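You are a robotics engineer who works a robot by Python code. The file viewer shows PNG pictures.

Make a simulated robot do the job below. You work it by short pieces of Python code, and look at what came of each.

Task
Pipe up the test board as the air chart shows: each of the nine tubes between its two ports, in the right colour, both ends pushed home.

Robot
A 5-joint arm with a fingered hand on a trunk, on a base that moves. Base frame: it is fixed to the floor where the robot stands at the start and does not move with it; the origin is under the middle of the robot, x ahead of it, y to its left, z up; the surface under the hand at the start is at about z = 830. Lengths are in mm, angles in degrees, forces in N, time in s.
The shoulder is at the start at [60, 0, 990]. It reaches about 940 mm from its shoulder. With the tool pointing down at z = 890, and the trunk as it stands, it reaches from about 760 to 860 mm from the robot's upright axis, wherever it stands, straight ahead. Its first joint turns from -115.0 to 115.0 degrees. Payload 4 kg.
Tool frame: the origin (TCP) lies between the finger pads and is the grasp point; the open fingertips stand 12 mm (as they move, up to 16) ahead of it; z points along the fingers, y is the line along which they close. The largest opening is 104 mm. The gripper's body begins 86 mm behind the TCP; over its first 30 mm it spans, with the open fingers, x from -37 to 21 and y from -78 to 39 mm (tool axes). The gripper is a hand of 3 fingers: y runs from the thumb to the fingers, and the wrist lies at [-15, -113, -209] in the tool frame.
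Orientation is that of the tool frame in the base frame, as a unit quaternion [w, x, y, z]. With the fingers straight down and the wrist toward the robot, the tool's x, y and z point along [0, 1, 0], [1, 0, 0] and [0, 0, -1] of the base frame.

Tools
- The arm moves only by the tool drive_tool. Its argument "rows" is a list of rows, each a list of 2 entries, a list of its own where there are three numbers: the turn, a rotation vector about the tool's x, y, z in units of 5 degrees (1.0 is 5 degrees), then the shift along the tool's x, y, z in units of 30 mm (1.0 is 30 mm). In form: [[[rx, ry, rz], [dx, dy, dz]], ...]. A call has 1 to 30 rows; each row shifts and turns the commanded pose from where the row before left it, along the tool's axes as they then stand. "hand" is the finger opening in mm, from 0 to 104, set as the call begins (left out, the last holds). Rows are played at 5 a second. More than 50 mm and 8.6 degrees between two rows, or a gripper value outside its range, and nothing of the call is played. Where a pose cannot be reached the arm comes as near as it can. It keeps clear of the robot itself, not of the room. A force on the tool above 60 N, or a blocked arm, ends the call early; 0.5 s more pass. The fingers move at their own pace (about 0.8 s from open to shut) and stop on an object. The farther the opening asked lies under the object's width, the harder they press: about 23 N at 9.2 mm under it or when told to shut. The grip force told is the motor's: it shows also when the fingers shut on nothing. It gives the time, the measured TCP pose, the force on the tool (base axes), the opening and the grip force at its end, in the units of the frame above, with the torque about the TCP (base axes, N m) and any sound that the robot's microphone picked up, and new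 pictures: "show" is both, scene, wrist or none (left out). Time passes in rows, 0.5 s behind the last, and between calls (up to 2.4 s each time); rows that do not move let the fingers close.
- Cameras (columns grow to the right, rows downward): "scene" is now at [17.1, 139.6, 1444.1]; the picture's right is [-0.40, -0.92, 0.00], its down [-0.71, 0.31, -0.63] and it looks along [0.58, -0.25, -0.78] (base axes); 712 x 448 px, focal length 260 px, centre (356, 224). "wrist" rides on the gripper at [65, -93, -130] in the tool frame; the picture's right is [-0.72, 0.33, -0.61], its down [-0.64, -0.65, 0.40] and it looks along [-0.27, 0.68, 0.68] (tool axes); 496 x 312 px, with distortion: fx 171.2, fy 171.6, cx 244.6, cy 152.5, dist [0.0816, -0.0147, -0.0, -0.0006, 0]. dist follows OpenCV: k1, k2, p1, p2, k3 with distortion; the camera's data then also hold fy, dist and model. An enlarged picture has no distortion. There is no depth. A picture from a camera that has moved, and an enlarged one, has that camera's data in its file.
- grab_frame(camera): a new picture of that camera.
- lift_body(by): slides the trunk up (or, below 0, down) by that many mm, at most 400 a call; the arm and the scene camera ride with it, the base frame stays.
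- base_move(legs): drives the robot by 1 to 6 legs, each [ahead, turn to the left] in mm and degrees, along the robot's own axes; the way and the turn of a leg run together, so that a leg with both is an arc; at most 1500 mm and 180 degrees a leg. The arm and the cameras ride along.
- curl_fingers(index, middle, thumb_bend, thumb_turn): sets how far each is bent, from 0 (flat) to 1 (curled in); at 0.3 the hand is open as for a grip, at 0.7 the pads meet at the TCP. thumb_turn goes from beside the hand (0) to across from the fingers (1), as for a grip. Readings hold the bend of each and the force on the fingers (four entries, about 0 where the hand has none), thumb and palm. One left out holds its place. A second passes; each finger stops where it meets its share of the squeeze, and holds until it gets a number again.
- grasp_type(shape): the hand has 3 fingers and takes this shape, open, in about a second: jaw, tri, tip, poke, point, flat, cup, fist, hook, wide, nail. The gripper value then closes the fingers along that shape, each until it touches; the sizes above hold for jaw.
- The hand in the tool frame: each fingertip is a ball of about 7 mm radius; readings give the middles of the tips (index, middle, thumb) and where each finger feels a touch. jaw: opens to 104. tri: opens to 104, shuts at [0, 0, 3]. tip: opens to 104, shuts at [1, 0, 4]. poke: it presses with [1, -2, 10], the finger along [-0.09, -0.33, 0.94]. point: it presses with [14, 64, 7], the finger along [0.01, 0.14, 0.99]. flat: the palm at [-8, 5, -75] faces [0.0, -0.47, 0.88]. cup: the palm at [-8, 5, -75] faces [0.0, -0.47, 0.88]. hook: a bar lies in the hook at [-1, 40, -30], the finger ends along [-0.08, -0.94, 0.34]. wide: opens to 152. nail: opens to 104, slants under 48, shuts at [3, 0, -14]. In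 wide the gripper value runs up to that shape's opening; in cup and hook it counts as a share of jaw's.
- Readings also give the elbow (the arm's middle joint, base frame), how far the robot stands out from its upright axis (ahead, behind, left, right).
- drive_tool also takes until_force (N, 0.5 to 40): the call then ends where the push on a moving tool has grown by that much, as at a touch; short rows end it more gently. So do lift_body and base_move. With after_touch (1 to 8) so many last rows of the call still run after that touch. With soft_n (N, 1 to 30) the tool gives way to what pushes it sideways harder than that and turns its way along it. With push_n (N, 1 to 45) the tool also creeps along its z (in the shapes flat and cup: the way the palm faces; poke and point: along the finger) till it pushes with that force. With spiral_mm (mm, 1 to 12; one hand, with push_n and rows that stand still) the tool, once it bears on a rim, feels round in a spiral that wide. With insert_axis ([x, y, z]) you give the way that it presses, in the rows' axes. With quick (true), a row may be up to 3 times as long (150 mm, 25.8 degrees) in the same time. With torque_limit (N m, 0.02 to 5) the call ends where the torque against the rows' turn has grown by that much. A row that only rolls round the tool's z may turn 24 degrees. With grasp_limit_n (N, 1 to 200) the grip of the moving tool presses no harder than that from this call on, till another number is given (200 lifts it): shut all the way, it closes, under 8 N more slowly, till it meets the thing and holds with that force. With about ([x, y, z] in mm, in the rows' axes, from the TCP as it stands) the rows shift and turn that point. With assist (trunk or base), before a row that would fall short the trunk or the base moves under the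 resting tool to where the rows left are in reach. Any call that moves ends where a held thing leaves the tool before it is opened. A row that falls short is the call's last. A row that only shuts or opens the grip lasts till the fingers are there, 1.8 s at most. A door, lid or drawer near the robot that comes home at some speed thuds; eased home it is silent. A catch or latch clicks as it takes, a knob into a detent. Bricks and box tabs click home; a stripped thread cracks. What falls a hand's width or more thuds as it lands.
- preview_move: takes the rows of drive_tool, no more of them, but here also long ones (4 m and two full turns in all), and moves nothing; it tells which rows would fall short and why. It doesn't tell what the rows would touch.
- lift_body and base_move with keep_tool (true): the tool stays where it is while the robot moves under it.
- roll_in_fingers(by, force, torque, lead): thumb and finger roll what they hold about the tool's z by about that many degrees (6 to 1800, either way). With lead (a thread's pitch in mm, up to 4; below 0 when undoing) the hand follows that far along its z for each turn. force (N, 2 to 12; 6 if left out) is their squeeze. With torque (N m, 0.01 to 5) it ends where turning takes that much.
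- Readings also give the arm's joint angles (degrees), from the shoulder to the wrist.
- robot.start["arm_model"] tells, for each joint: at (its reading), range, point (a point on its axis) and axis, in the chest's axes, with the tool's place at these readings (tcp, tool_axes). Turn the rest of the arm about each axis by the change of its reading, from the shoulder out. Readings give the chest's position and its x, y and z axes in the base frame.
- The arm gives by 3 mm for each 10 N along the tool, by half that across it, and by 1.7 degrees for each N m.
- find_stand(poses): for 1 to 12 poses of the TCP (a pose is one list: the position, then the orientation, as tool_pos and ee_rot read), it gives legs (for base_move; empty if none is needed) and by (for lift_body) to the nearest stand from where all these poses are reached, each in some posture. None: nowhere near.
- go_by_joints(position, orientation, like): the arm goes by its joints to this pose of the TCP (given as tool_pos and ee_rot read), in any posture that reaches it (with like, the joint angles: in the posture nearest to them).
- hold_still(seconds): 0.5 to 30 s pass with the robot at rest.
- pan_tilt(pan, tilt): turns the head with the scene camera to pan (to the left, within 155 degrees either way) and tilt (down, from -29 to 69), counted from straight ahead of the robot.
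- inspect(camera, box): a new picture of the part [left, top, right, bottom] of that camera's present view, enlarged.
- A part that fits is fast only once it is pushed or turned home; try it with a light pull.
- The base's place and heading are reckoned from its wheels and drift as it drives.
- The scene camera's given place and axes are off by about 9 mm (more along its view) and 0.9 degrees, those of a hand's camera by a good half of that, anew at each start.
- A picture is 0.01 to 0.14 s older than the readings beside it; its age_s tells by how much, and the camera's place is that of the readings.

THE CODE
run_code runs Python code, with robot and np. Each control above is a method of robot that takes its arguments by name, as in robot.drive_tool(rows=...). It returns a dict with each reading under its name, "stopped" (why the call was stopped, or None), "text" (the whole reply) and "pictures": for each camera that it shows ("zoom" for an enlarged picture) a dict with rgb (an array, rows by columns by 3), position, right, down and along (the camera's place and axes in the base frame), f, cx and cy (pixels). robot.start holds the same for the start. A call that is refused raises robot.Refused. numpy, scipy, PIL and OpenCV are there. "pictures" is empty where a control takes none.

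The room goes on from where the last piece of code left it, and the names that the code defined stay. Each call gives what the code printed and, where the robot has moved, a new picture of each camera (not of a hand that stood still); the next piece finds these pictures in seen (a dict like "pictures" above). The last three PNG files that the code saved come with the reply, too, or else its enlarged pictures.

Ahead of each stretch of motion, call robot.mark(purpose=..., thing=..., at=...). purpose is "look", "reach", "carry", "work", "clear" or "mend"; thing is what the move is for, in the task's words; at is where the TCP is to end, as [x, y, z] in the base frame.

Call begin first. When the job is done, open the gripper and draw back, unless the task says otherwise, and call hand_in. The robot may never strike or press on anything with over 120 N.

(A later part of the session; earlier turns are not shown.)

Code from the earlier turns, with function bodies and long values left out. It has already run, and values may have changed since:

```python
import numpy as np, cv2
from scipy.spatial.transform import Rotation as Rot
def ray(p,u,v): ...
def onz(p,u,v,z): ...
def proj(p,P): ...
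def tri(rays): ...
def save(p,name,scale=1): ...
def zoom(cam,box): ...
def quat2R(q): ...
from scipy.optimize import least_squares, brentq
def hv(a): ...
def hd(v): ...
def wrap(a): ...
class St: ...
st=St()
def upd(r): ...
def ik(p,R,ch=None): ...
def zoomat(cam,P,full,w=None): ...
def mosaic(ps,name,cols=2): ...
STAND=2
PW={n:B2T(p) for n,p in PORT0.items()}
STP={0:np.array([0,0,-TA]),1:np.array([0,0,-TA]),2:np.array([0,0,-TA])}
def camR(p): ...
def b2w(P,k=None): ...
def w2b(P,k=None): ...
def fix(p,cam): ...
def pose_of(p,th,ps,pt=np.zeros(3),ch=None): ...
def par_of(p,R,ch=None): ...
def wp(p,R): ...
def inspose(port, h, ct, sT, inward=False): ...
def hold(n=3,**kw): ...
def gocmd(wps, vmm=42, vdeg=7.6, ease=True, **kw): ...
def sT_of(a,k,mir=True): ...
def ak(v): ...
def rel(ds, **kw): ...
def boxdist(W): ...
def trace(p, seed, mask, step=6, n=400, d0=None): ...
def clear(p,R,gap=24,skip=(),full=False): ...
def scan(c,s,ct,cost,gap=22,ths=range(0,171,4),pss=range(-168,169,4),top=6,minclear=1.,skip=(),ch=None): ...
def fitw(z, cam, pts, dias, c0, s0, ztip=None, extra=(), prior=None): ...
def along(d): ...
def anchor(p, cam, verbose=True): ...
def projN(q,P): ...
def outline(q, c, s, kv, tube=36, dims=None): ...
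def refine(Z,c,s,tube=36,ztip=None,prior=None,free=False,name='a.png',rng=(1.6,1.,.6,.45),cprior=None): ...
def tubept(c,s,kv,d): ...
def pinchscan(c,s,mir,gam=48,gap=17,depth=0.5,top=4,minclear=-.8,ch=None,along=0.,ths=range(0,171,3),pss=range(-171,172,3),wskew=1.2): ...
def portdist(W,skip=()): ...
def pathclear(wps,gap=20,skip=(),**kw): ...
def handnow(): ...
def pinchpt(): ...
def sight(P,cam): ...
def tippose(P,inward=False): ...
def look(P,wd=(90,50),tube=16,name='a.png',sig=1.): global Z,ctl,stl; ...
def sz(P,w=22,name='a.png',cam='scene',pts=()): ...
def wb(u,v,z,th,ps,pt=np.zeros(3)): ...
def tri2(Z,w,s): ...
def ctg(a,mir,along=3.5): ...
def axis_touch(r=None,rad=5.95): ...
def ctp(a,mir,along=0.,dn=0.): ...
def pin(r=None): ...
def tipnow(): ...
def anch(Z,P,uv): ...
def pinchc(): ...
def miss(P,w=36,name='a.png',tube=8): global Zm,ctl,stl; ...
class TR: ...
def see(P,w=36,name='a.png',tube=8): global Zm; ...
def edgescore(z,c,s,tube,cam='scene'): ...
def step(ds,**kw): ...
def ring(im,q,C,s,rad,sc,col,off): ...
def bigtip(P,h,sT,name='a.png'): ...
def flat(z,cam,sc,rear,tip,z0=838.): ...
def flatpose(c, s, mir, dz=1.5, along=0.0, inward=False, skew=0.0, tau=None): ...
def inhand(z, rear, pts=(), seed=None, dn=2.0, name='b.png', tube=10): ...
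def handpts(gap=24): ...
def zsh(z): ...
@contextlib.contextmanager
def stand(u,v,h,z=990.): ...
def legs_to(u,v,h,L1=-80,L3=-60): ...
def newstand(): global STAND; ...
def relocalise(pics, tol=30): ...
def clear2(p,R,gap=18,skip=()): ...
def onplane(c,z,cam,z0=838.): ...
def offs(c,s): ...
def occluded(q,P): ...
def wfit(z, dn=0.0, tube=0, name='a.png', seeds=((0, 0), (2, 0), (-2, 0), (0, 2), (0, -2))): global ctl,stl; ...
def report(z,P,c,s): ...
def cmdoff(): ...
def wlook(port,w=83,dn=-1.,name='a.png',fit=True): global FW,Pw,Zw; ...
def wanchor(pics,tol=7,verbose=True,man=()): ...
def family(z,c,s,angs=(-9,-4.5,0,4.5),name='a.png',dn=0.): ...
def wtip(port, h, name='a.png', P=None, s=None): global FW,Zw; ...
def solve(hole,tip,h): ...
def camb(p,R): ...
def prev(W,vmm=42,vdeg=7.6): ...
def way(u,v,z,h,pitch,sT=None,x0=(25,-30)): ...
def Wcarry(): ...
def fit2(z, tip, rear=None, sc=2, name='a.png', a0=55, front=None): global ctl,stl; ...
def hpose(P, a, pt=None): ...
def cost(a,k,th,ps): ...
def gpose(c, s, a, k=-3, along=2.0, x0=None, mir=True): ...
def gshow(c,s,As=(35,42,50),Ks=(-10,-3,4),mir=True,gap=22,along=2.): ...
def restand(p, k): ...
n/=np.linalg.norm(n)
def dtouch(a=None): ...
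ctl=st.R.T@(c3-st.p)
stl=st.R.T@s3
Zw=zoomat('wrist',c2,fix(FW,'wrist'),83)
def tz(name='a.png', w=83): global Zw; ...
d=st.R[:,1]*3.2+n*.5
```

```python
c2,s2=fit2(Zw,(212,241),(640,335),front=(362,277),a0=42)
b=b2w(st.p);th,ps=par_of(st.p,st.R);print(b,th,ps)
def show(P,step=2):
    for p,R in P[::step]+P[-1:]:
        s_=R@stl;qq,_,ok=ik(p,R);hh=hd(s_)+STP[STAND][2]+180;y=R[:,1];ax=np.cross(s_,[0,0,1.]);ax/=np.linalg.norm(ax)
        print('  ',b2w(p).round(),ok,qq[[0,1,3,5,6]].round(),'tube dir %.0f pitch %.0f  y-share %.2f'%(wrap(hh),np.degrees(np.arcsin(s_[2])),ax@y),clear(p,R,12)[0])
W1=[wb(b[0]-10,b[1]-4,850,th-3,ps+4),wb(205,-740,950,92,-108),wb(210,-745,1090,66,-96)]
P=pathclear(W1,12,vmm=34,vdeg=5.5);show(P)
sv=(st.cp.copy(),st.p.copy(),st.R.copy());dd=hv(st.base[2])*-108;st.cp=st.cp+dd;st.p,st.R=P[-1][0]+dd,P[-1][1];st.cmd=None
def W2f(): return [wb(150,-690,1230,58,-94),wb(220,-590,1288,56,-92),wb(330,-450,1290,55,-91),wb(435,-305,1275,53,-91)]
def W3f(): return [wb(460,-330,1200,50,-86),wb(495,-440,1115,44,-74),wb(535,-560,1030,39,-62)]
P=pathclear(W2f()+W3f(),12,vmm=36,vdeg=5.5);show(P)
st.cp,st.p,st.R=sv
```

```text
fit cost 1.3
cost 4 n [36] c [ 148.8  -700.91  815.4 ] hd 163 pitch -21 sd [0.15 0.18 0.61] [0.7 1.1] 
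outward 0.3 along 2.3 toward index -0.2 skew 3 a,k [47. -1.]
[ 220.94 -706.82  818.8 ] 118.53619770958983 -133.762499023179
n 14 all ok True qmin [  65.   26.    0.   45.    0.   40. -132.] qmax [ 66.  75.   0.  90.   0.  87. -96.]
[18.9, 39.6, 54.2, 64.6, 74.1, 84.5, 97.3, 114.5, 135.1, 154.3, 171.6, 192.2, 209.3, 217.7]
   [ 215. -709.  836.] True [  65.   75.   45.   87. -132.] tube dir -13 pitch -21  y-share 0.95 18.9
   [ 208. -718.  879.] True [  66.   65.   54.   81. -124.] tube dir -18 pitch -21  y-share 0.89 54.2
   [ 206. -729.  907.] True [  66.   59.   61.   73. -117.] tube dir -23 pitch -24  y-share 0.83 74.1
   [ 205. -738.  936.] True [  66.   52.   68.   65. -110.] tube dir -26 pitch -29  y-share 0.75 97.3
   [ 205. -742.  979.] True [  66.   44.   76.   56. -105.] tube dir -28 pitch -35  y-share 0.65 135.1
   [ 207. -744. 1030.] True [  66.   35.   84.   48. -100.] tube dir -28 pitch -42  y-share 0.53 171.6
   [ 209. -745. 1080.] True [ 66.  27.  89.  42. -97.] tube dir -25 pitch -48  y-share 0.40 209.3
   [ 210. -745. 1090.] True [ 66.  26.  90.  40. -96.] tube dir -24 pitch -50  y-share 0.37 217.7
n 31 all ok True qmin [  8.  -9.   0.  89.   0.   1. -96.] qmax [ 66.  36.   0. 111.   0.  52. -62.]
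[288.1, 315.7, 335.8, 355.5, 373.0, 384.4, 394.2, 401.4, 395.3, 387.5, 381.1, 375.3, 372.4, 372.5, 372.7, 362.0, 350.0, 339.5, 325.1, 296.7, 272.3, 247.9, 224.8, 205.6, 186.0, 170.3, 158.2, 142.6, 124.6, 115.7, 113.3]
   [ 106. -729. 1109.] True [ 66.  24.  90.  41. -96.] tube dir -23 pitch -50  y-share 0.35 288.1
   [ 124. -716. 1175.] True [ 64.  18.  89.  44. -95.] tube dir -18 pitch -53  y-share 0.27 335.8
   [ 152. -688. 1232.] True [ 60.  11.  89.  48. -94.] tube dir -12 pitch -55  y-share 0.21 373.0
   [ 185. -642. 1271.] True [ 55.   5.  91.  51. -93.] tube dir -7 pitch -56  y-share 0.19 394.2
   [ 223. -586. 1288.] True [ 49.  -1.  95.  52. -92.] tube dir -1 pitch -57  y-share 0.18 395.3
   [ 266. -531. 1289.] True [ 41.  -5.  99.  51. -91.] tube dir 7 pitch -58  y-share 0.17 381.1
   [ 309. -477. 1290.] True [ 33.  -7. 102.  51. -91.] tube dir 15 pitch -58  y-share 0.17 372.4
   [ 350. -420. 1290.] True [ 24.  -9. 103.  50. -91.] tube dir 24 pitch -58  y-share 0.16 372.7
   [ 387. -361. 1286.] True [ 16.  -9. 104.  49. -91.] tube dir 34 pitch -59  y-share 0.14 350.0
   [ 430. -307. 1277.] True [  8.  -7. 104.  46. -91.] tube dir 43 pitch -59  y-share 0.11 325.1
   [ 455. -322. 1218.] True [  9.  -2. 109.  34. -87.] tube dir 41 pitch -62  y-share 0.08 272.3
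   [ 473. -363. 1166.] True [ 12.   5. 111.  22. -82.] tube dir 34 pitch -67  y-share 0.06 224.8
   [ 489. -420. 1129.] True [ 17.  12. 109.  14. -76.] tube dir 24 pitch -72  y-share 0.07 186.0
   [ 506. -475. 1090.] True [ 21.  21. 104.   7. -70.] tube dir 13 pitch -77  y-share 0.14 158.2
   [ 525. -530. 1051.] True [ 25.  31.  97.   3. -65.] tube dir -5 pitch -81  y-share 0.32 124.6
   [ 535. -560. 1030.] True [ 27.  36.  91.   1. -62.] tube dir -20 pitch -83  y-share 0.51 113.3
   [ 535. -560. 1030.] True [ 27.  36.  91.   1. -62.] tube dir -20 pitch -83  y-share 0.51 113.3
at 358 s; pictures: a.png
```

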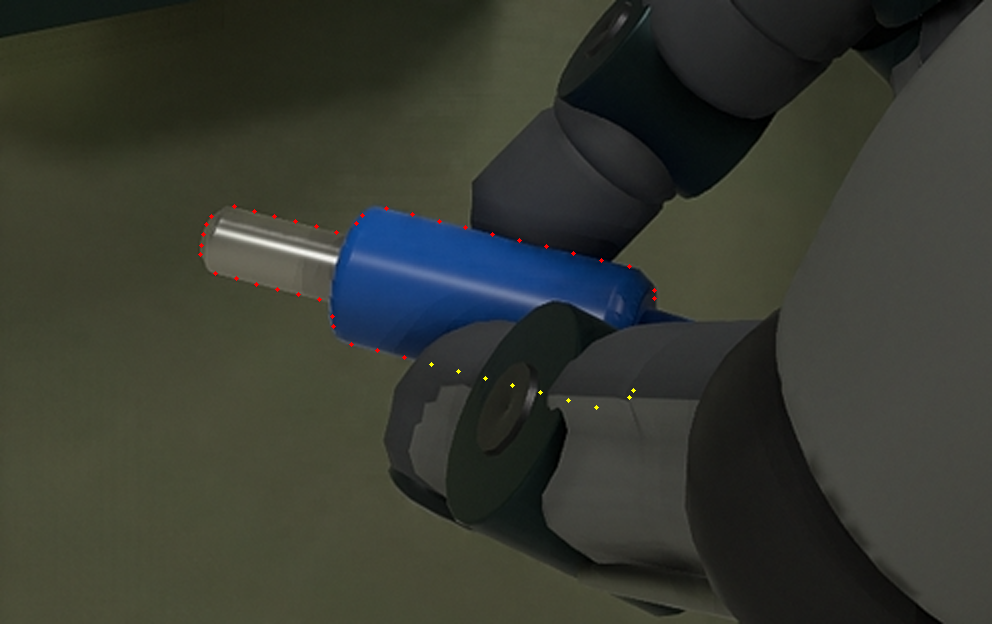

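```python
W1=[wb(b[0]-10,b[1]-4,850,th-4,ps+3),wb(205,-738,925,85,-114),wb(208,-745,1000,62,-107),wb(210,-745,1080,55,-105)]
P=pathclear(W1,12,vmm=34,vdeg=5.5);show(P,3)
robot.mark(purpose='carry',thing='blue tube, first plug to JAW OUT',at=(w2b(PW['JO'])+[0,0,16]).round(1).tolist())
r=gocmd(W1,vmm=34,vdeg=5.5);print(dtouch())
if not r['stopped']:
    r=upd(robot.base_move(legs=[[-108,0]]));print(r['stopped'],r['clock'],st.base);newstand();pin();print(dtouch())
tz()
```

```text
n 16 all ok True qmin [  65.   21.    0.   46.    0.   20. -132.] qmax [  66.   74.    0.  103.    0.   86. -105.]
[19.1, 38.2, 49.8, 56.8, 62.6, 68.2, 74.9, 84.1, 95.0, 106.0, 118.7, 135.7, 154.8, 177.6, 196.5, 205.7]
   [ 215. -709.  836.] True [  65.   74.   46.   86. -132.] tube dir -13 pitch -21  y-share 0.94 19.1
   [ 207. -722.  884.] True [  66.   60.   64.   70. -124.] tube dir -17 pitch -25  y-share 0.84 56.8
   [ 205. -735.  912.] True [  66.   50.   77.   53. -116.] tube dir -18 pitch -32  y-share 0.69 74.9
   [ 206. -742.  950.] True [  66.   39.   91.   36. -111.] tube dir -15 pitch -40  y-share 0.48 106.0
   [ 208. -745. 1011.] True [  66.   28.  102.   20. -107.] tube dir -6 pitch -48  y-share 0.19 154.8
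   [ 210. -745. 1080.] True [  66.   21.  103.   21. -105.] tube dir -1 pitch -51  y-share 0.06 205.7
   [ 210. -745. 1080.] True [  66.   21.  103.   21. -105.] tube dir -1 pitch -51  y-share 0.06 205.7
t 362 stop None pos [ 137.7 -737.6 1076.4] err [-2.01 -0.64 -3.6 ] rot err 0.2 F [0.2, 0.0, -0.2] gap 7.2 grip 11.8
0.2
None 363.9 [-97.7 -99.4 -13.2]
t 363.9 F 10.8 10.9 tips [ 0.6 10.5  4.4] [  0.1 -10.8   2.9] dist 21.4 axis pt [ 1.84 -0.05  3.11] bias [ 1.58  0.   -0.58]
0.1
at 364 s; pictures: scene, wrist, a.png
```

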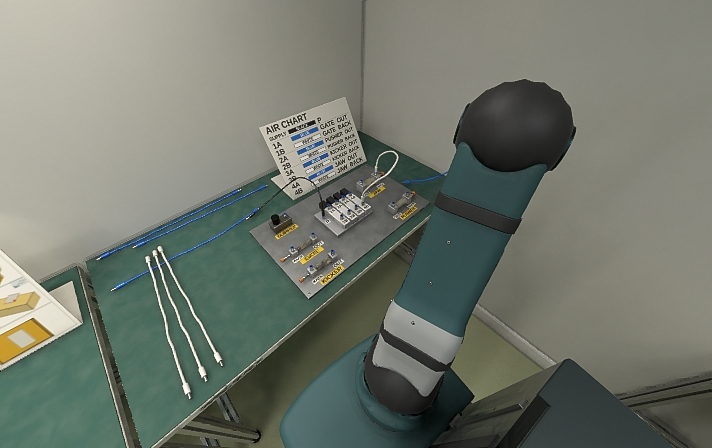

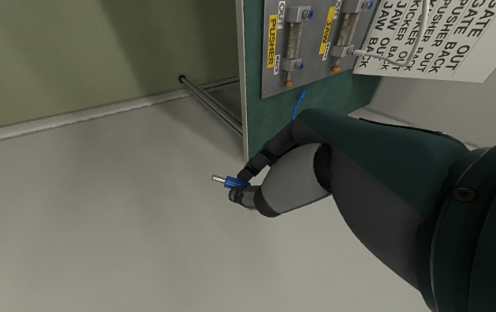

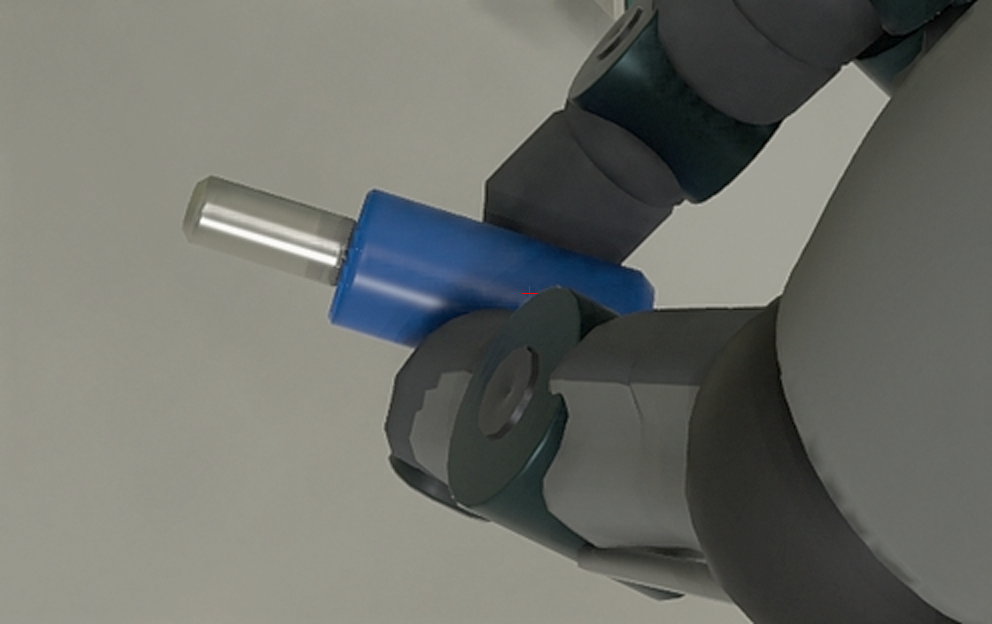

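```python
c2,s2=fit2(Zw,(201,210),(645,335),front=(354,256),a0=60)
def wshare(u,v,z,pitch,share,x0=(52,-100),sT=None):
    # attitude with this plug pitch and this share of the tube's moment about the pinch line
    sT=stl if sT is None else sT;P=w2b(np.array([u,v,z],float))
    def f(x):
        R=pose_of(P,*x)[1];s_=R@sT;ax=np.cross(s_,[0,0,1.]);ax/=np.linalg.norm(ax);return [(np.degrees(np.arcsin(s_[2]))-pitch)/50,ax@R[:,1]-share]
    so=least_squares(f,x0);return np.r_[P,so.x]
W=[wshare(135,-700,1200,-50,-.15),wshare(215,-590,1292,-52,-.2)]
print(W);P=pathclear(W,12,vmm=34,vdeg=5);show(P,3)
```

```text
fit cost 1.1
cost 6 n [34] c [  28.34 -716.36 1074.56] hd 155 pitch -43 sd [0.14 0.63 0.55] [1.  2.4] 
outward 0.9 along 3.4 toward index -2.1 skew -3 a,k [61. -7.]
[array([  69.  , -685.49, 1200.  ,   35.65, -107.23]), array([ 158.44, -583.01, 1292.  ,   33.39, -105.4 ])]
n 11 all ok True qmin [  49.  -13.    0.  104.    0.    8. -107.] qmax [  66.   19.    0.  117.    0.   19. -105.]
[268.5, 288.2, 308.8, 327.3, 344.8, 359.3, 370.6, 381.0, 391.0, 394.7, 394.8]
   [ 105. -731. 1092.] True [  66.   19.  104.   19. -105.] tube dir -17 pitch -45  y-share 0.25 268.5
   [ 124. -713. 1171.] True [  64.    8.  113.    8. -107.] tube dir 1 pitch -49  y-share -0.08 327.3
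   [ 163. -664. 1246.] True [  58.   -3.  115.   12. -107.] tube dir 11 pitch -51  y-share -0.19 370.6
   [ 209. -599. 1288.] True [  51.  -12.  117.   18. -106.] tube dir 18 pitch -52  y-share -0.20 394.7
   [ 215. -590. 1292.] True [  49.  -13.  117.   19. -105.] tube dir 19 pitch -52  y-share -0.20 394.8
at 364 s; pictures: a.png
```

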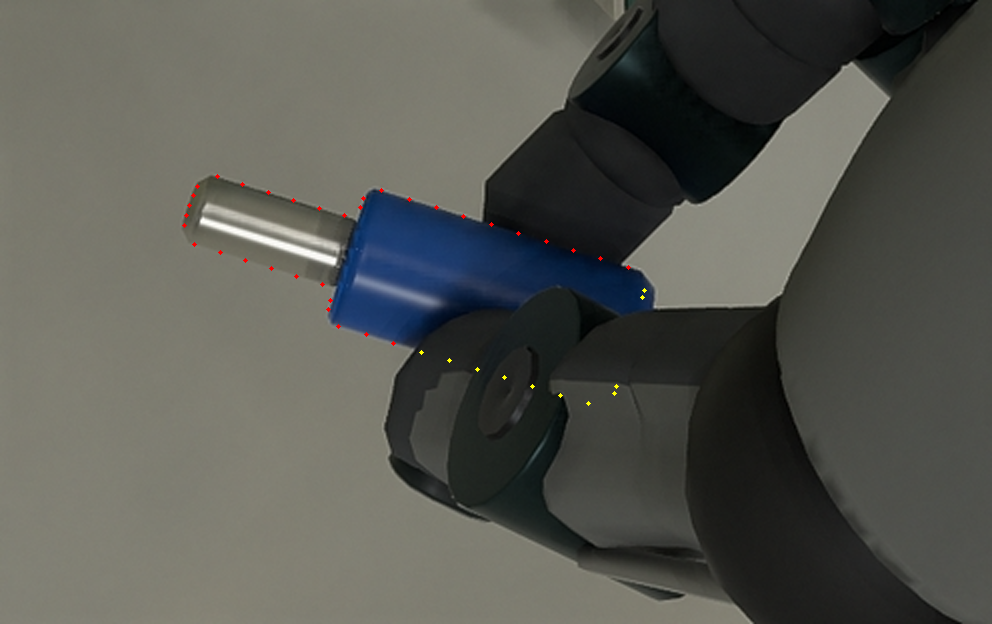

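```python
r=gocmd([wshare(110,-728,1110,-46,.0)],vmm=30,vdeg=4,hand=0,grasp_limit_n=17)
r=upd(robot.lift_body(by=120));st.cmd=None;print(r['stopped'],r['clock'],b2w(st.p))
W=[wshare(150,-680,1280,-48,-.2),wshare(215,-590,1295,-49,-.3)]
P=pathclear(W,12,vmm=26,vdeg=4)
r=gocmd(W,vmm=26,vdeg=4);pin();print(dtouch());tz()
```

```text
t 368 stop None pos [  39.8 -711.2 1110. ] err [-1.81 -0.04  0.  ] rot err 0.2 F [0.1, -0.5, -0.4] gap 4.3 grip 17.1
None 369.9 [ 107.88 -726.92 1228.7 ]
n 9 all ok True qmin [  50.   -6.    0.  114.    0.   -7. -110.] qmax [  65.   13.    0.  133.    0.    4. -110.]
[387.8, 397.6, 405.3, 405.1, 403.6, 402.6, 402.0, 397.6, 395.1]
t 372 stop None pos [ 158.2 -584.4 1294.6] err [-0.24 -1.39 -0.4 ] rot err 0.2 F [0.4, -0.1, 0.1] gap 5.0 grip 17.3
t 372.4 F 16.8 17.0 tips [4.3 9.2 4.5] [  3.5 -11.    1.6] dist 20.4 axis pt [ 3.35 -1.11  4.86] bias [-0.6  -0.32  1.92]
-1.6
at 372 s; pictures: scene, wrist, a.png
```

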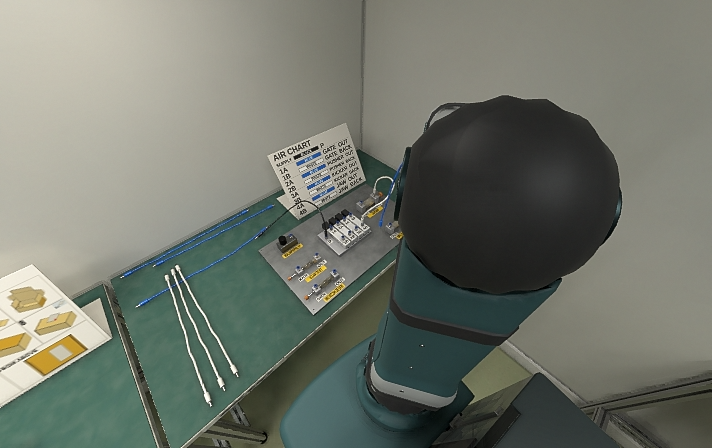

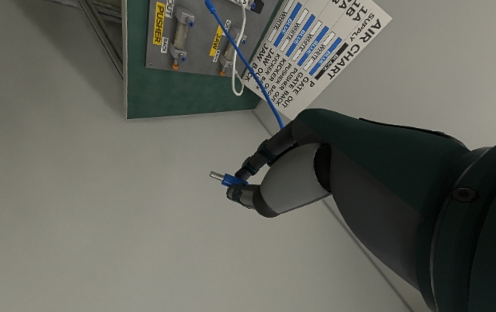

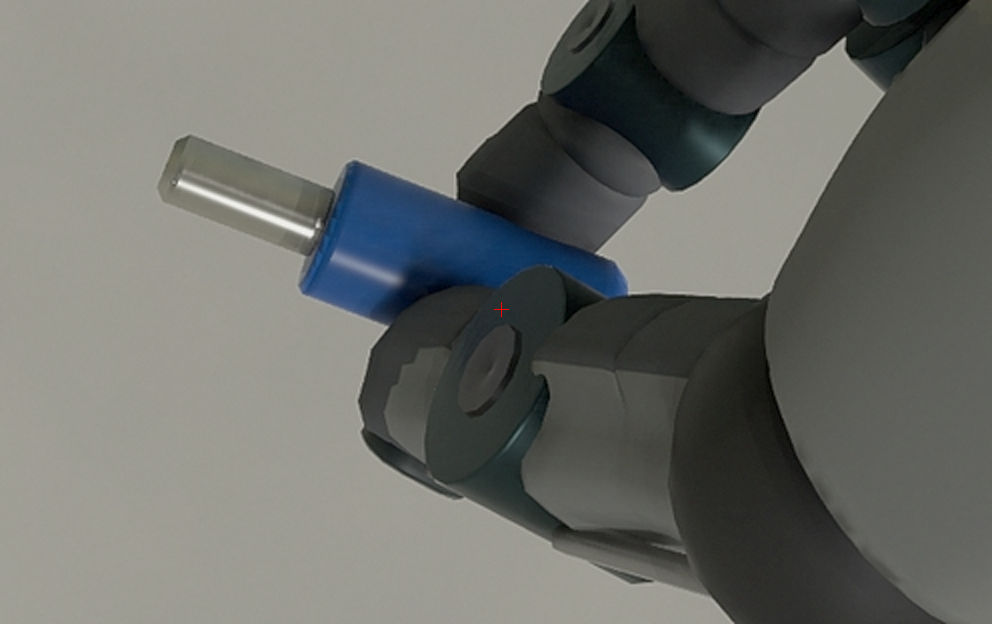

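```python
c2,s2=fit2(Zw,(178,168),None,front=(330,228),a0=68)
T_=tri([ray(fix(seen['scene'],'scene'),380,228),ray(fix(seen['wrist'],'wrist'),206,1)]);print(b2w(T_[0]),T_[1],b2w(st.p),par_of(st.p,st.R))
show([(st.p,st.R)]);print(st.r['touch'],st.r['bend'])
Zb=zoom('scene',[350,140,450,240]);save(Zb,'b.png',1)
```

```text
fit cost 0.2
cost 9 n [37] c [ 153.74 -586.02 1290.23] hd -175 pitch -49 sd [0.37 0.54 0.21] [3.3 3.5] 
outward -0.3 along 1.6 toward index -0.5 skew -3 a,k [71. -8.]
[ 382.37 -563.15  912.42] [2.908584873137618, 2.908584873137401] [ 214.89 -591.4  1294.6 ] (np.float64(29.956501635970852), np.float64(-109.77395121548963))
   [ 215. -591. 1295.] True [  50.   -6.  133.   -7. -110.] tube dir 10 pitch -49  y-share -0.07 394.8
   [ 215. -591. 1295.] True [  50.   -6.  133.   -7. -110.] tube dir 10 pitch -49  y-share -0.07 394.8
[[3.5, 4.6, 4.4], None, [3.8, -6.5, 3.4]] [0.67, 1.0, 0.66, 1.0]
at 375 s; pictures: a.png, b.png
```

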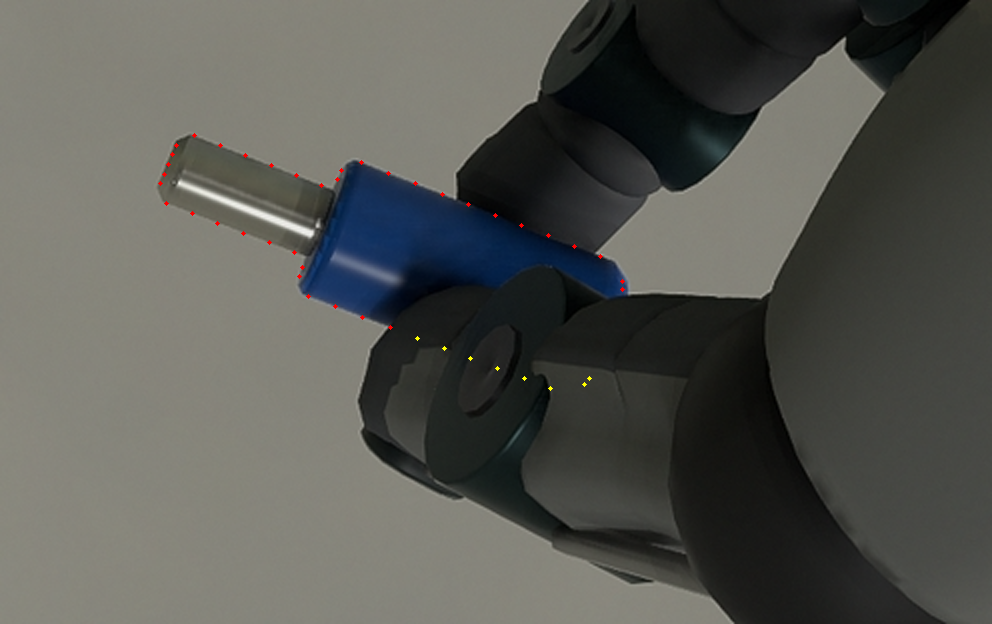

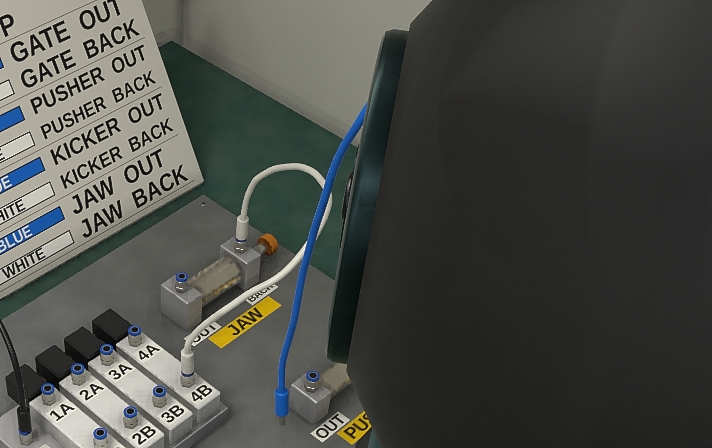

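```python
x0=(25,-110)
W=[wshare(300,-560,1315,-42,-.2,x0),wshare(385,-440,1315,-42,-.2,x0),wshare(450,-270,1310,-42,-.2,x0),wshare(470,-170,1290,-42,-.2,x0)]
print([w[3:].round() for w in W]);P=pathclear(W,12,vmm=30,vdeg=4);show(P,2);print(st.cp)
```

```text
[array([  27., -119.]), array([  27., -119.]), array([  27., -119.]), array([  27., -119.])]
n 21 all ok True qmin [  -9.  -11.    0.  131.    0.  -14. -119.] qmax [  49.   -4.    0.  139.    0.   -7. -111.]
[392.5, 388.4, 384.8, 381.1, 375.6, 371.0, 369.9, 371.6, 364.6, 355.4, 347.9, 341.8, 336.6, 334.2, 334.8, 337.4, 342.6, 349.5, 358.3, 366.3, 370.6]
   [ 225. -589. 1298.] True [  49.   -6.  133.   -7. -111.] tube dir 12 pitch -48  y-share -0.09 392.5
   [ 259. -579. 1308.] True [  45.   -5.  132.   -9. -116.] tube dir 21 pitch -45  y-share -0.16 384.8
   [ 302. -559. 1315.] True [  40.   -4.  131.   -9. -119.] tube dir 30 pitch -42  y-share -0.20 375.6
   [ 341. -518. 1315.] True [  34.   -5.  132.   -9. -119.] tube dir 36 pitch -42  y-share -0.20 369.9
   [ 370. -469. 1315.] True [  27.   -7.  134.   -9. -119.] tube dir 42 pitch -42  y-share -0.20 364.6
   [ 396. -417. 1315.] True [  21.   -9.  136.   -9. -119.] tube dir 49 pitch -42  y-share -0.20 347.9
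   [ 419. -365. 1314.] True [  14.  -10.  137.   -9. -119.] tube dir 55 pitch -42  y-share -0.20 336.6
   [ 438. -311. 1312.] True [   8.  -11.  138.  -10. -119.] tube dir 62 pitch -42  y-share -0.20 334.8
   [ 454. -255. 1309.] True [   1.  -11.  138.  -10. -119.] tube dir 69 pitch -42  y-share -0.20 342.6
   [ 465. -200. 1298.] True [  -6.   -9.  139.  -13. -119.] tube dir 75 pitch -42  y-share -0.20 358.3
   [ 470. -170. 1290.] True [  -9.   -8.  139.  -14. -119.] tube dir 79 pitch -42  y-share -0.20 370.6
   [ 470. -170. 1290.] True [  -9.   -8.  139.  -14. -119.] tube dir 79 pitch -42  y-share -0.20 370.6
[ -98.2  -99.7 1258.6]
at 375 s; pictures: none, as the robot has not moved
```

```python
W=[wshare(300,-560,1325,-42,-.25,x0),wshare(385,-440,1325,-42,-.25,x0),wshare(450,-270,1315,-42,-.25,x0),wshare(470,-180,1285,-42,-.25,x0)]
r=gocmd(W,vmm=32,vdeg=4);pin();print(dtouch(),[l for l in r['text'].split('\n') if 'reach' in l or 'heard' in l]);tz()
```

```text
t 382 stop None pos [ 447.8 -197.4 1285.3] err [-0.98 -0.16  0.3 ] rot err 0.4 F [-0.1, -0.7, -0.9] gap 6.5 grip 17.1
t 381.6 F 16.1 16.1 tips [1.  9.3 3.4] [ -0.3 -11.8   2.1] dist 21.2 axis pt [-0.79 -0.93  3.92] bias [-1.27  0.04  1.25]
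0.8 []
at 382 s; pictures: scene, wrist, a.png
```

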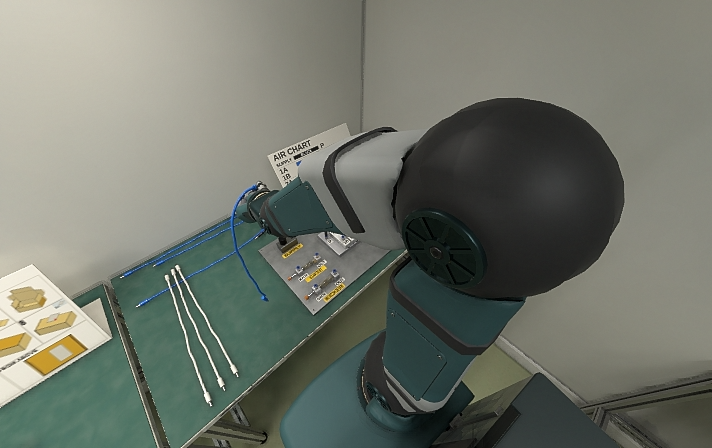

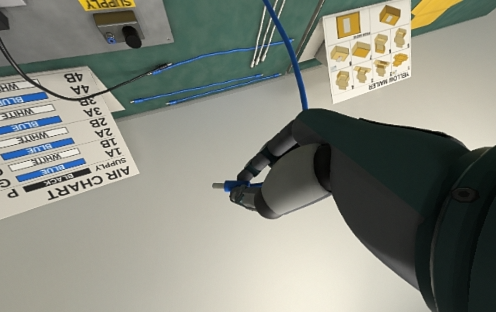

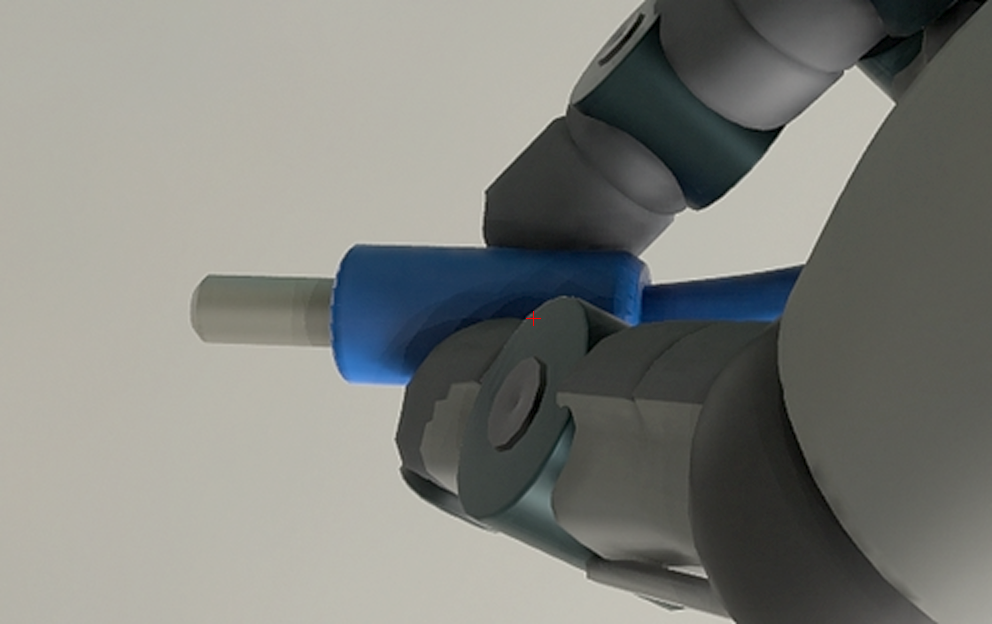

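```python
c2,s2=fit2(Zw,(201,309),(640,320),front=(350,313),a0=40)
show([(st.p,st.R)]);print(par_of(st.p,st.R))
Zb=zoom('scene',[210,165,330,240]);Zc=zoom('scene',[210,240,330,315]);mosaic([Zb['rgb'],Zc['rgb']],'b.png')
q=fix(seen['scene'],'scene')
for z in (840,860,880,900): print(b2w(onz(q,267,301,z)))
```

```text
fit cost 0.2
cost 4 n [35] c [ 450.81 -203.54 1283.86] hd -73 pitch -26 sd [0.66 0.1  0.11] [1.2 0.3] 
outward 0.4 along 4.2 toward index -0.2 skew -5 a,k [ 40. -10.]
   [ 469. -180. 1285.] True [  -8.   -7.  141.  -19. -120.] tube dir 112 pitch -26  y-share -0.61 362.1
   [ 469. -180. 1285.] True [  -8.   -7.  141.  -19. -120.] tube dir 112 pitch -26  y-share -0.61 362.1
(np.float64(25.031038011053624), np.float64(-120.38021206939483))
[459.86 -75.79 840.  ]
[447.96 -74.42 860.  ]
[436.07 -73.06 880.  ]
[424.17 -71.69 900.  ]
at 384 s; pictures: a.png, b.png
```

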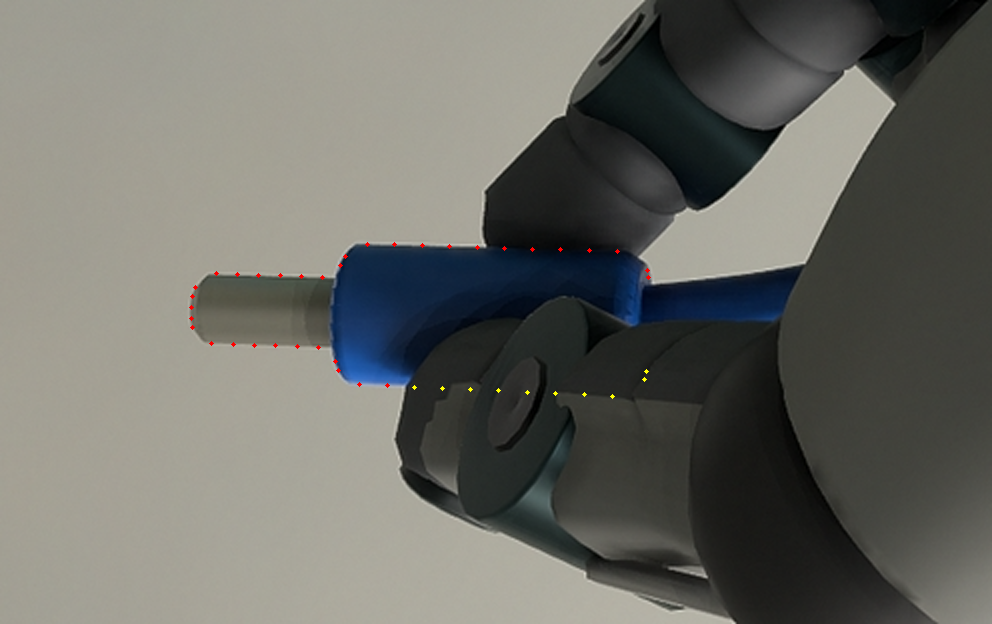

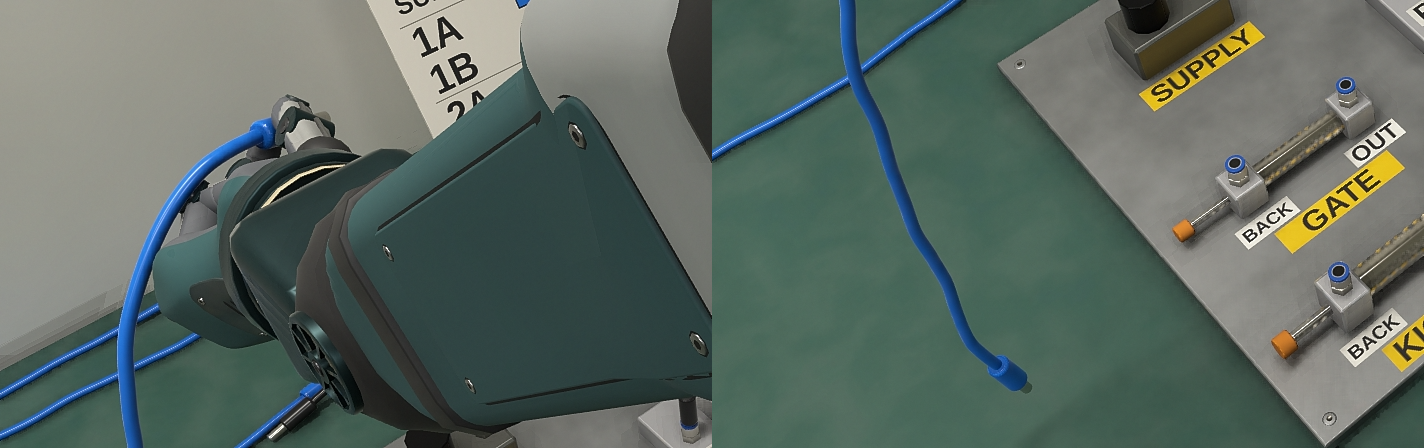

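```python
pI,RI=inspose('JO',26,ctl,stl);thI,psI=par_of(pI,RI);print(thI,psI,camb(pI,RI))
W=[wb(530,-178,1265,29,-108),wb(552,-225,1195,33,-92),wb(548,-340,1125,33,-74),wb(540,-480,1075,31,-58),np.r_[pI+[-3,10,55],thI,psI-2],wp(pI,RI)]
P=pathclear(W,12,vmm=32,vdeg=4.5)
r=gocmd(W,vmm=32,vdeg=4.5);pin();print(dtouch(),[l for l in r['text'].split('\n') if 'reach' in l or 'heard' in l])
FW=robot.grab_frame(camera='wrist')['pictures']['wrist'];tz()
```

```text
29.45906636899798 -47.07826976814047 [ 448.58 -477.82  999.44]
n 27 all ok True qmin [  -8.   -4.    0.   79.    0.  -25. -118.] qmax [ 31.  65.   0. 138.   0. -13. -47.]
[352.5, 336.6, 321.7, 308.7, 291.3, 272.2, 253.7, 237.4, 222.5, 206.5, 190.4, 175.7, 162.8, 152.4, 143.0, 137.2, 130.9, 126.7, 125.3, 122.9, 120.1, 117.4, 114.8, 110.2, 80.8, 57.5, 46.6]
t 390 stop None pos [ 490.9 -645.7  958.5] err [-0.15 -0.21  0.64] rot err 0.3 F [0.1, 0.6, -0.3] gap 6.4 grip 17.2
t 390.3 F 16.0 16.1 tips [1.  9.3 3.4] [ -1.8 -10.9   1.8] dist 20.5 axis pt [-0.3  -1.04  4.02] bias [ 0.11 -0.29  1.54]
2.1 []
at 390 s; pictures: scene, wrist, a.png
```

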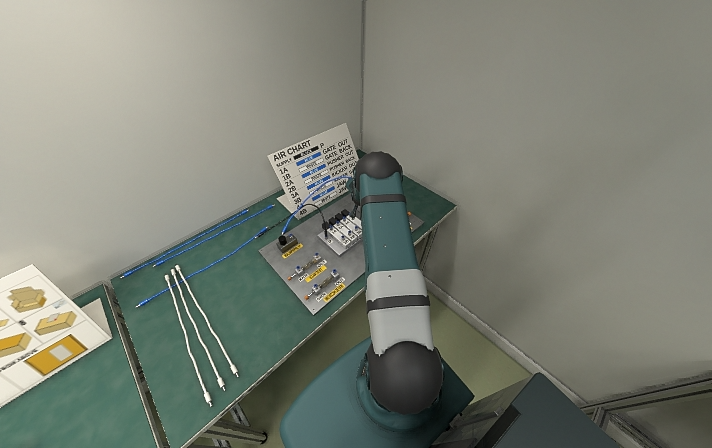

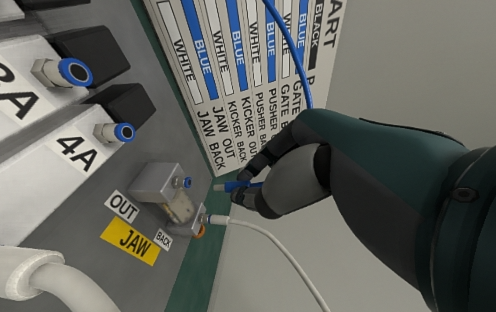

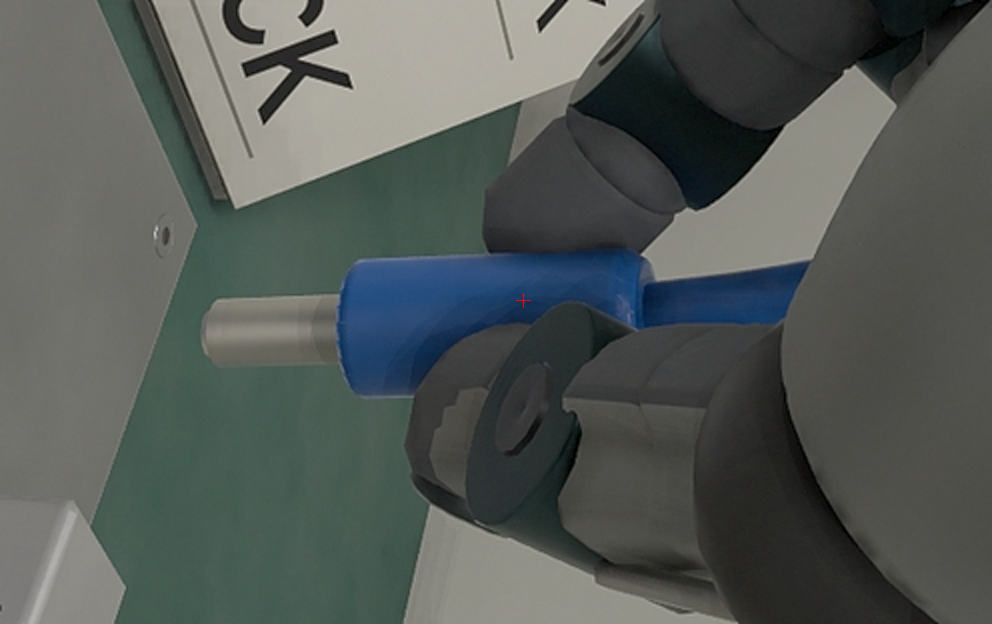

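```python
Zp=zoomat('wrist',w2b(PW['JO']),fix(FW,'wrist'),83);Zq=zoomat('wrist',w2b(PW['4A']),fix(FW,'wrist'),120)
TP=wanchor([Zp,Zq,FW]);Pw=TP('JO')
c2,s2=fit2(Zw,(211,333),(642,318),front=(357,328),a0=37)
print('tip-port',tipnow()-Pw,'tilt %.1f'%np.degrees(np.arccos(-s2[2])),s2)
```

```text
anchor [('JO', 0.01), ('4A', 0.12), ('4A', 0.2), ('3A', 0.03)] [ 0.65  0.42 -0.08  0.06  0.    0.09] sd [0.41 0.2  0.26]
fit cost 1.2
cost 5 n [34] c [ 488.26 -648.14  953.46] hd -130 pitch -86 sd [0.39 0.64 0.23] [1.  0.8] 
outward 0.5 along 3.3 toward index -2.0 skew -4 a,k [ 37. -13.]
tip-port [-3.9  -2.92 28.47] tilt 4.4 [-0.05 -0.06 -1.  ]
at 393 s; pictures: a.png
```

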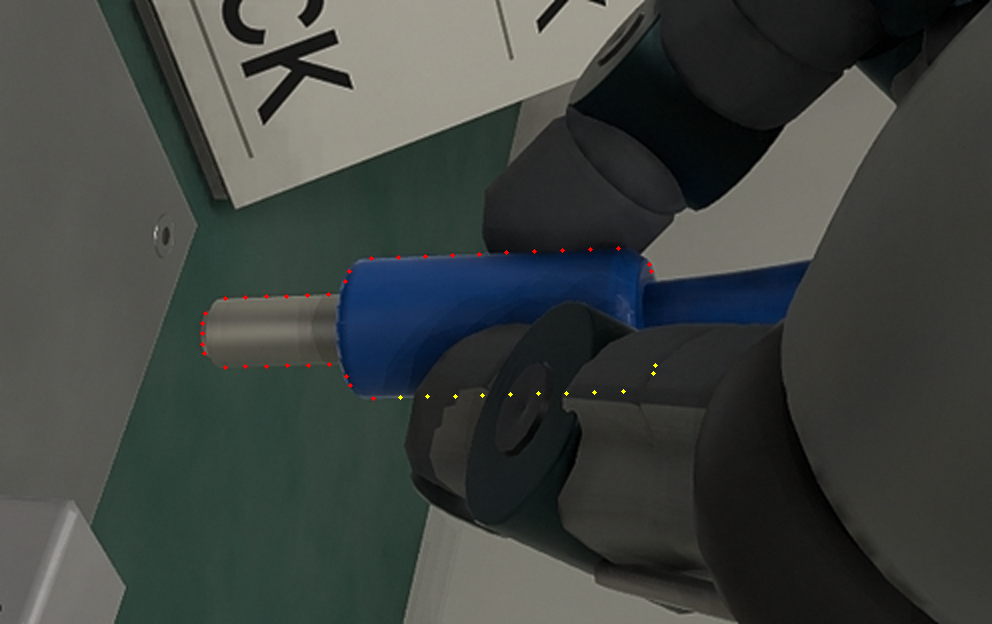

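```python
rr=robot.inspect(camera='wrist',box=[196,160,279,212]);print([k for k in rr.keys()][:30])
z=rr['pictures']['zoom'];S0=robot.start;w0=S0['pictures']['wrist'];R0_=quat2R(S0['ee_rot'])
CREL=R0_.T@(np.array(w0['position'])-S0['tool_pos']);CROT=R0_.T@camR(w0);print(CREL,CROT)
print(st.R.T@(np.array(z['position'])-st.p),st.R.T@camR(z),z['cx'],z['cy'],z['f'])
```

```text
['stopped', 'text', '6.00 times; it has an f, cx and cy of its own', 'pictures']
[  66.45  -94.4  -131.13] [[-0.72 -0.64 -0.27]
 [ 0.33 -0.65  0.68]
 [-0.61  0.41  0.68]]
[  63.92  -94.73 -130.72] [[-0.72 -0.64 -0.26]
 [ 0.33 -0.65  0.69]
 [-0.61  0.41  0.68]] 289.9 -43.1 1028.0
at 395 s; pictures: 812_zoom.png
```

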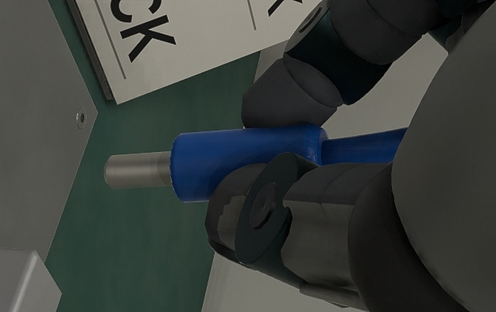

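```python
CROT=Rot.from_matrix([CROT,st.R.T@camR(z),st.R.T@camR(Zw),st.R.T@camR(seen['wrist'])]).mean().as_matrix();CREL=np.array([65.,-93,-130])
def rebase(p):
    q=dict(p);q['position']=st.p+st.R@CREL;q['right'],q['down'],q['along']=(st.R@CROT).T;return q
PN=np.array([.95,-1.4,3.25])
u=proj(fix(rebase(z),'wrist'),st.p+st.R@PN)*2;print(u)
CREL=CREL+(CROT[:,0]*(u[0]-524)+CROT[:,1]*(u[1]-309))/12.;print(CREL,proj(fix(rebase(z),'wrist'),st.p+st.R@PN)*2)
def zoom(cam,box):
    p=robot.inspect(camera=cam,box=[int(b) for b in box])['pictures']['zoom'];return rebase(p) if cam=='wrist' else p
def grab(cam):
    p=robot.grab_frame(camera=cam)['pictures'][cam];return rebase(p) if cam=='wrist' else p
_pinchc=pinchc
def pinchc():
    F=np.array(st.r['fingertips'],float);return st.p+st.R@(.5*(F[0]+F[2])/2+.5*PN)
Zp,Zq,FW,Zw=rebase(Zp),rebase(Zq),rebase(FW),rebase(z)
TP=wanchor([Zp,Zq,FW]);Pw=TP('JO');c2,s2=wfit(Zw,seeds=((0,0),(1,0),(-1,0),(0,1),(0,-1)),name='b.png')
print('tip-port',tipnow()-Pw,'tilt %.1f'%np.degrees(np.arccos(-s2[2])),s2)
```

```text
[527.91 321.24]
[  64.11  -93.56 -129.79] [524.12 309.23]
anchor [('JO', 0.02), ('4A', 0.13), ('4A', 0.18), ('3A', 0.03)] [ 1.62 -0.16 -0.45  0.17 -0.01  0.08] sd [0.42 0.2  0.27]
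cost 4 n [34] c [ 488.88 -648.28  953.51] hd -112 pitch -83 sd [0.49 0.8  0.27] [1.2 0.6] 
outward 0.8 along 2.6 toward index -1.1 skew -4 a,k [ 34. -12.]
tip-port [-4.18 -4.14 29.01] tilt 7.2 [-0.05 -0.12 -0.99]
at 395 s; pictures: b.png
```

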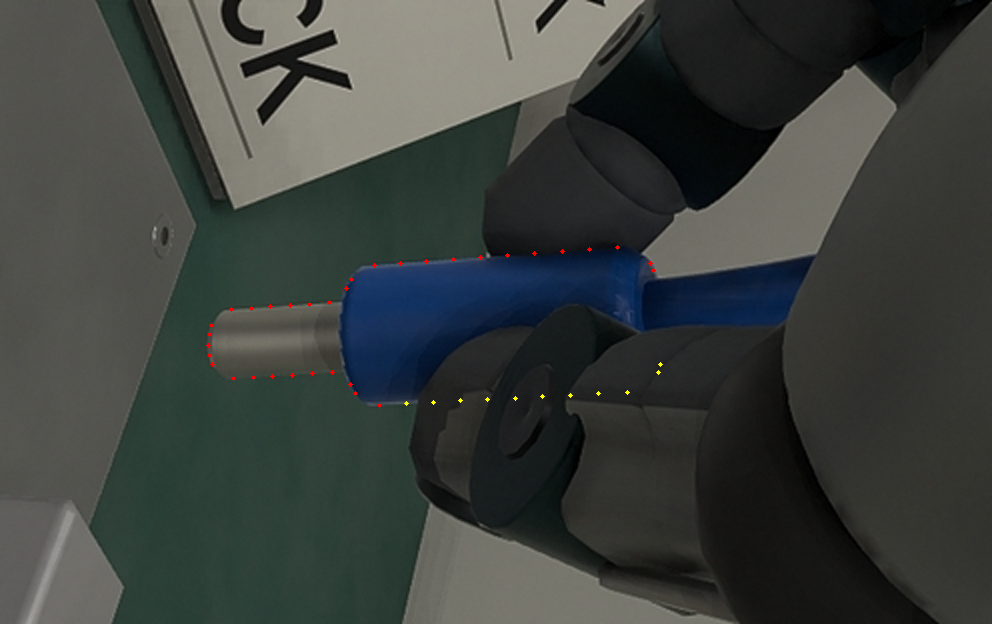

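```python
a_,k_=ak(stl);pc_=ctl-2.6*stl;stl=sT_of(a_-1.5,k_);ctl=pc_+2.6*stl
p,R=tippose(Pw+[0,0,3.2]);st.cmd=None
r=gocmd([wp(p,R)],vmm=14,vdeg=3)
wtip('JO',3)
TP=wanchor([Zw,rebase(FW)]);Pw=TP('JO');c2,s2=wfit(Zw,seeds=((0,0),(1,0),(-1,0),(0,1),(0,-1)),name='b.png')
print('tip-port',tipnow()-Pw,'tilt %.1f'%np.degrees(np.arccos(-s2[2])),s2,dtouch())
```

```text
t 399 stop None pos [ 494.4 -643.2  932.7] err [ 0.64  2.29 -0.61] rot err 0.5 F [0.0, 0.7, -0.9] gap 6.4 grip 17.1
px per mm: x [  6.95 -36.34] y [-17.34 -16.32] z [35.1 -2.5]
anchor [('4A', 0.04), ('3A', 0.03)] [ 1.63  0.6  -0.87 -0.07 -0.03  0.02] sd [0.6  0.31 0.68]
cost 4 n [30] c [ 492.29 -644.88  927.43] hd -25 pitch -89 sd [0.42 0.76 0.36] [0.9 0.6] 
outward 0.7 along 2.5 toward index -1.3 skew -3 a,k [ 32. -11.]
tip-port [0.75 1.7  3.15] tilt 0.7 [ 0.01 -0.01 -1.  ] 1.7
at 399 s; pictures: scene, wrist, a.png, b.png
```

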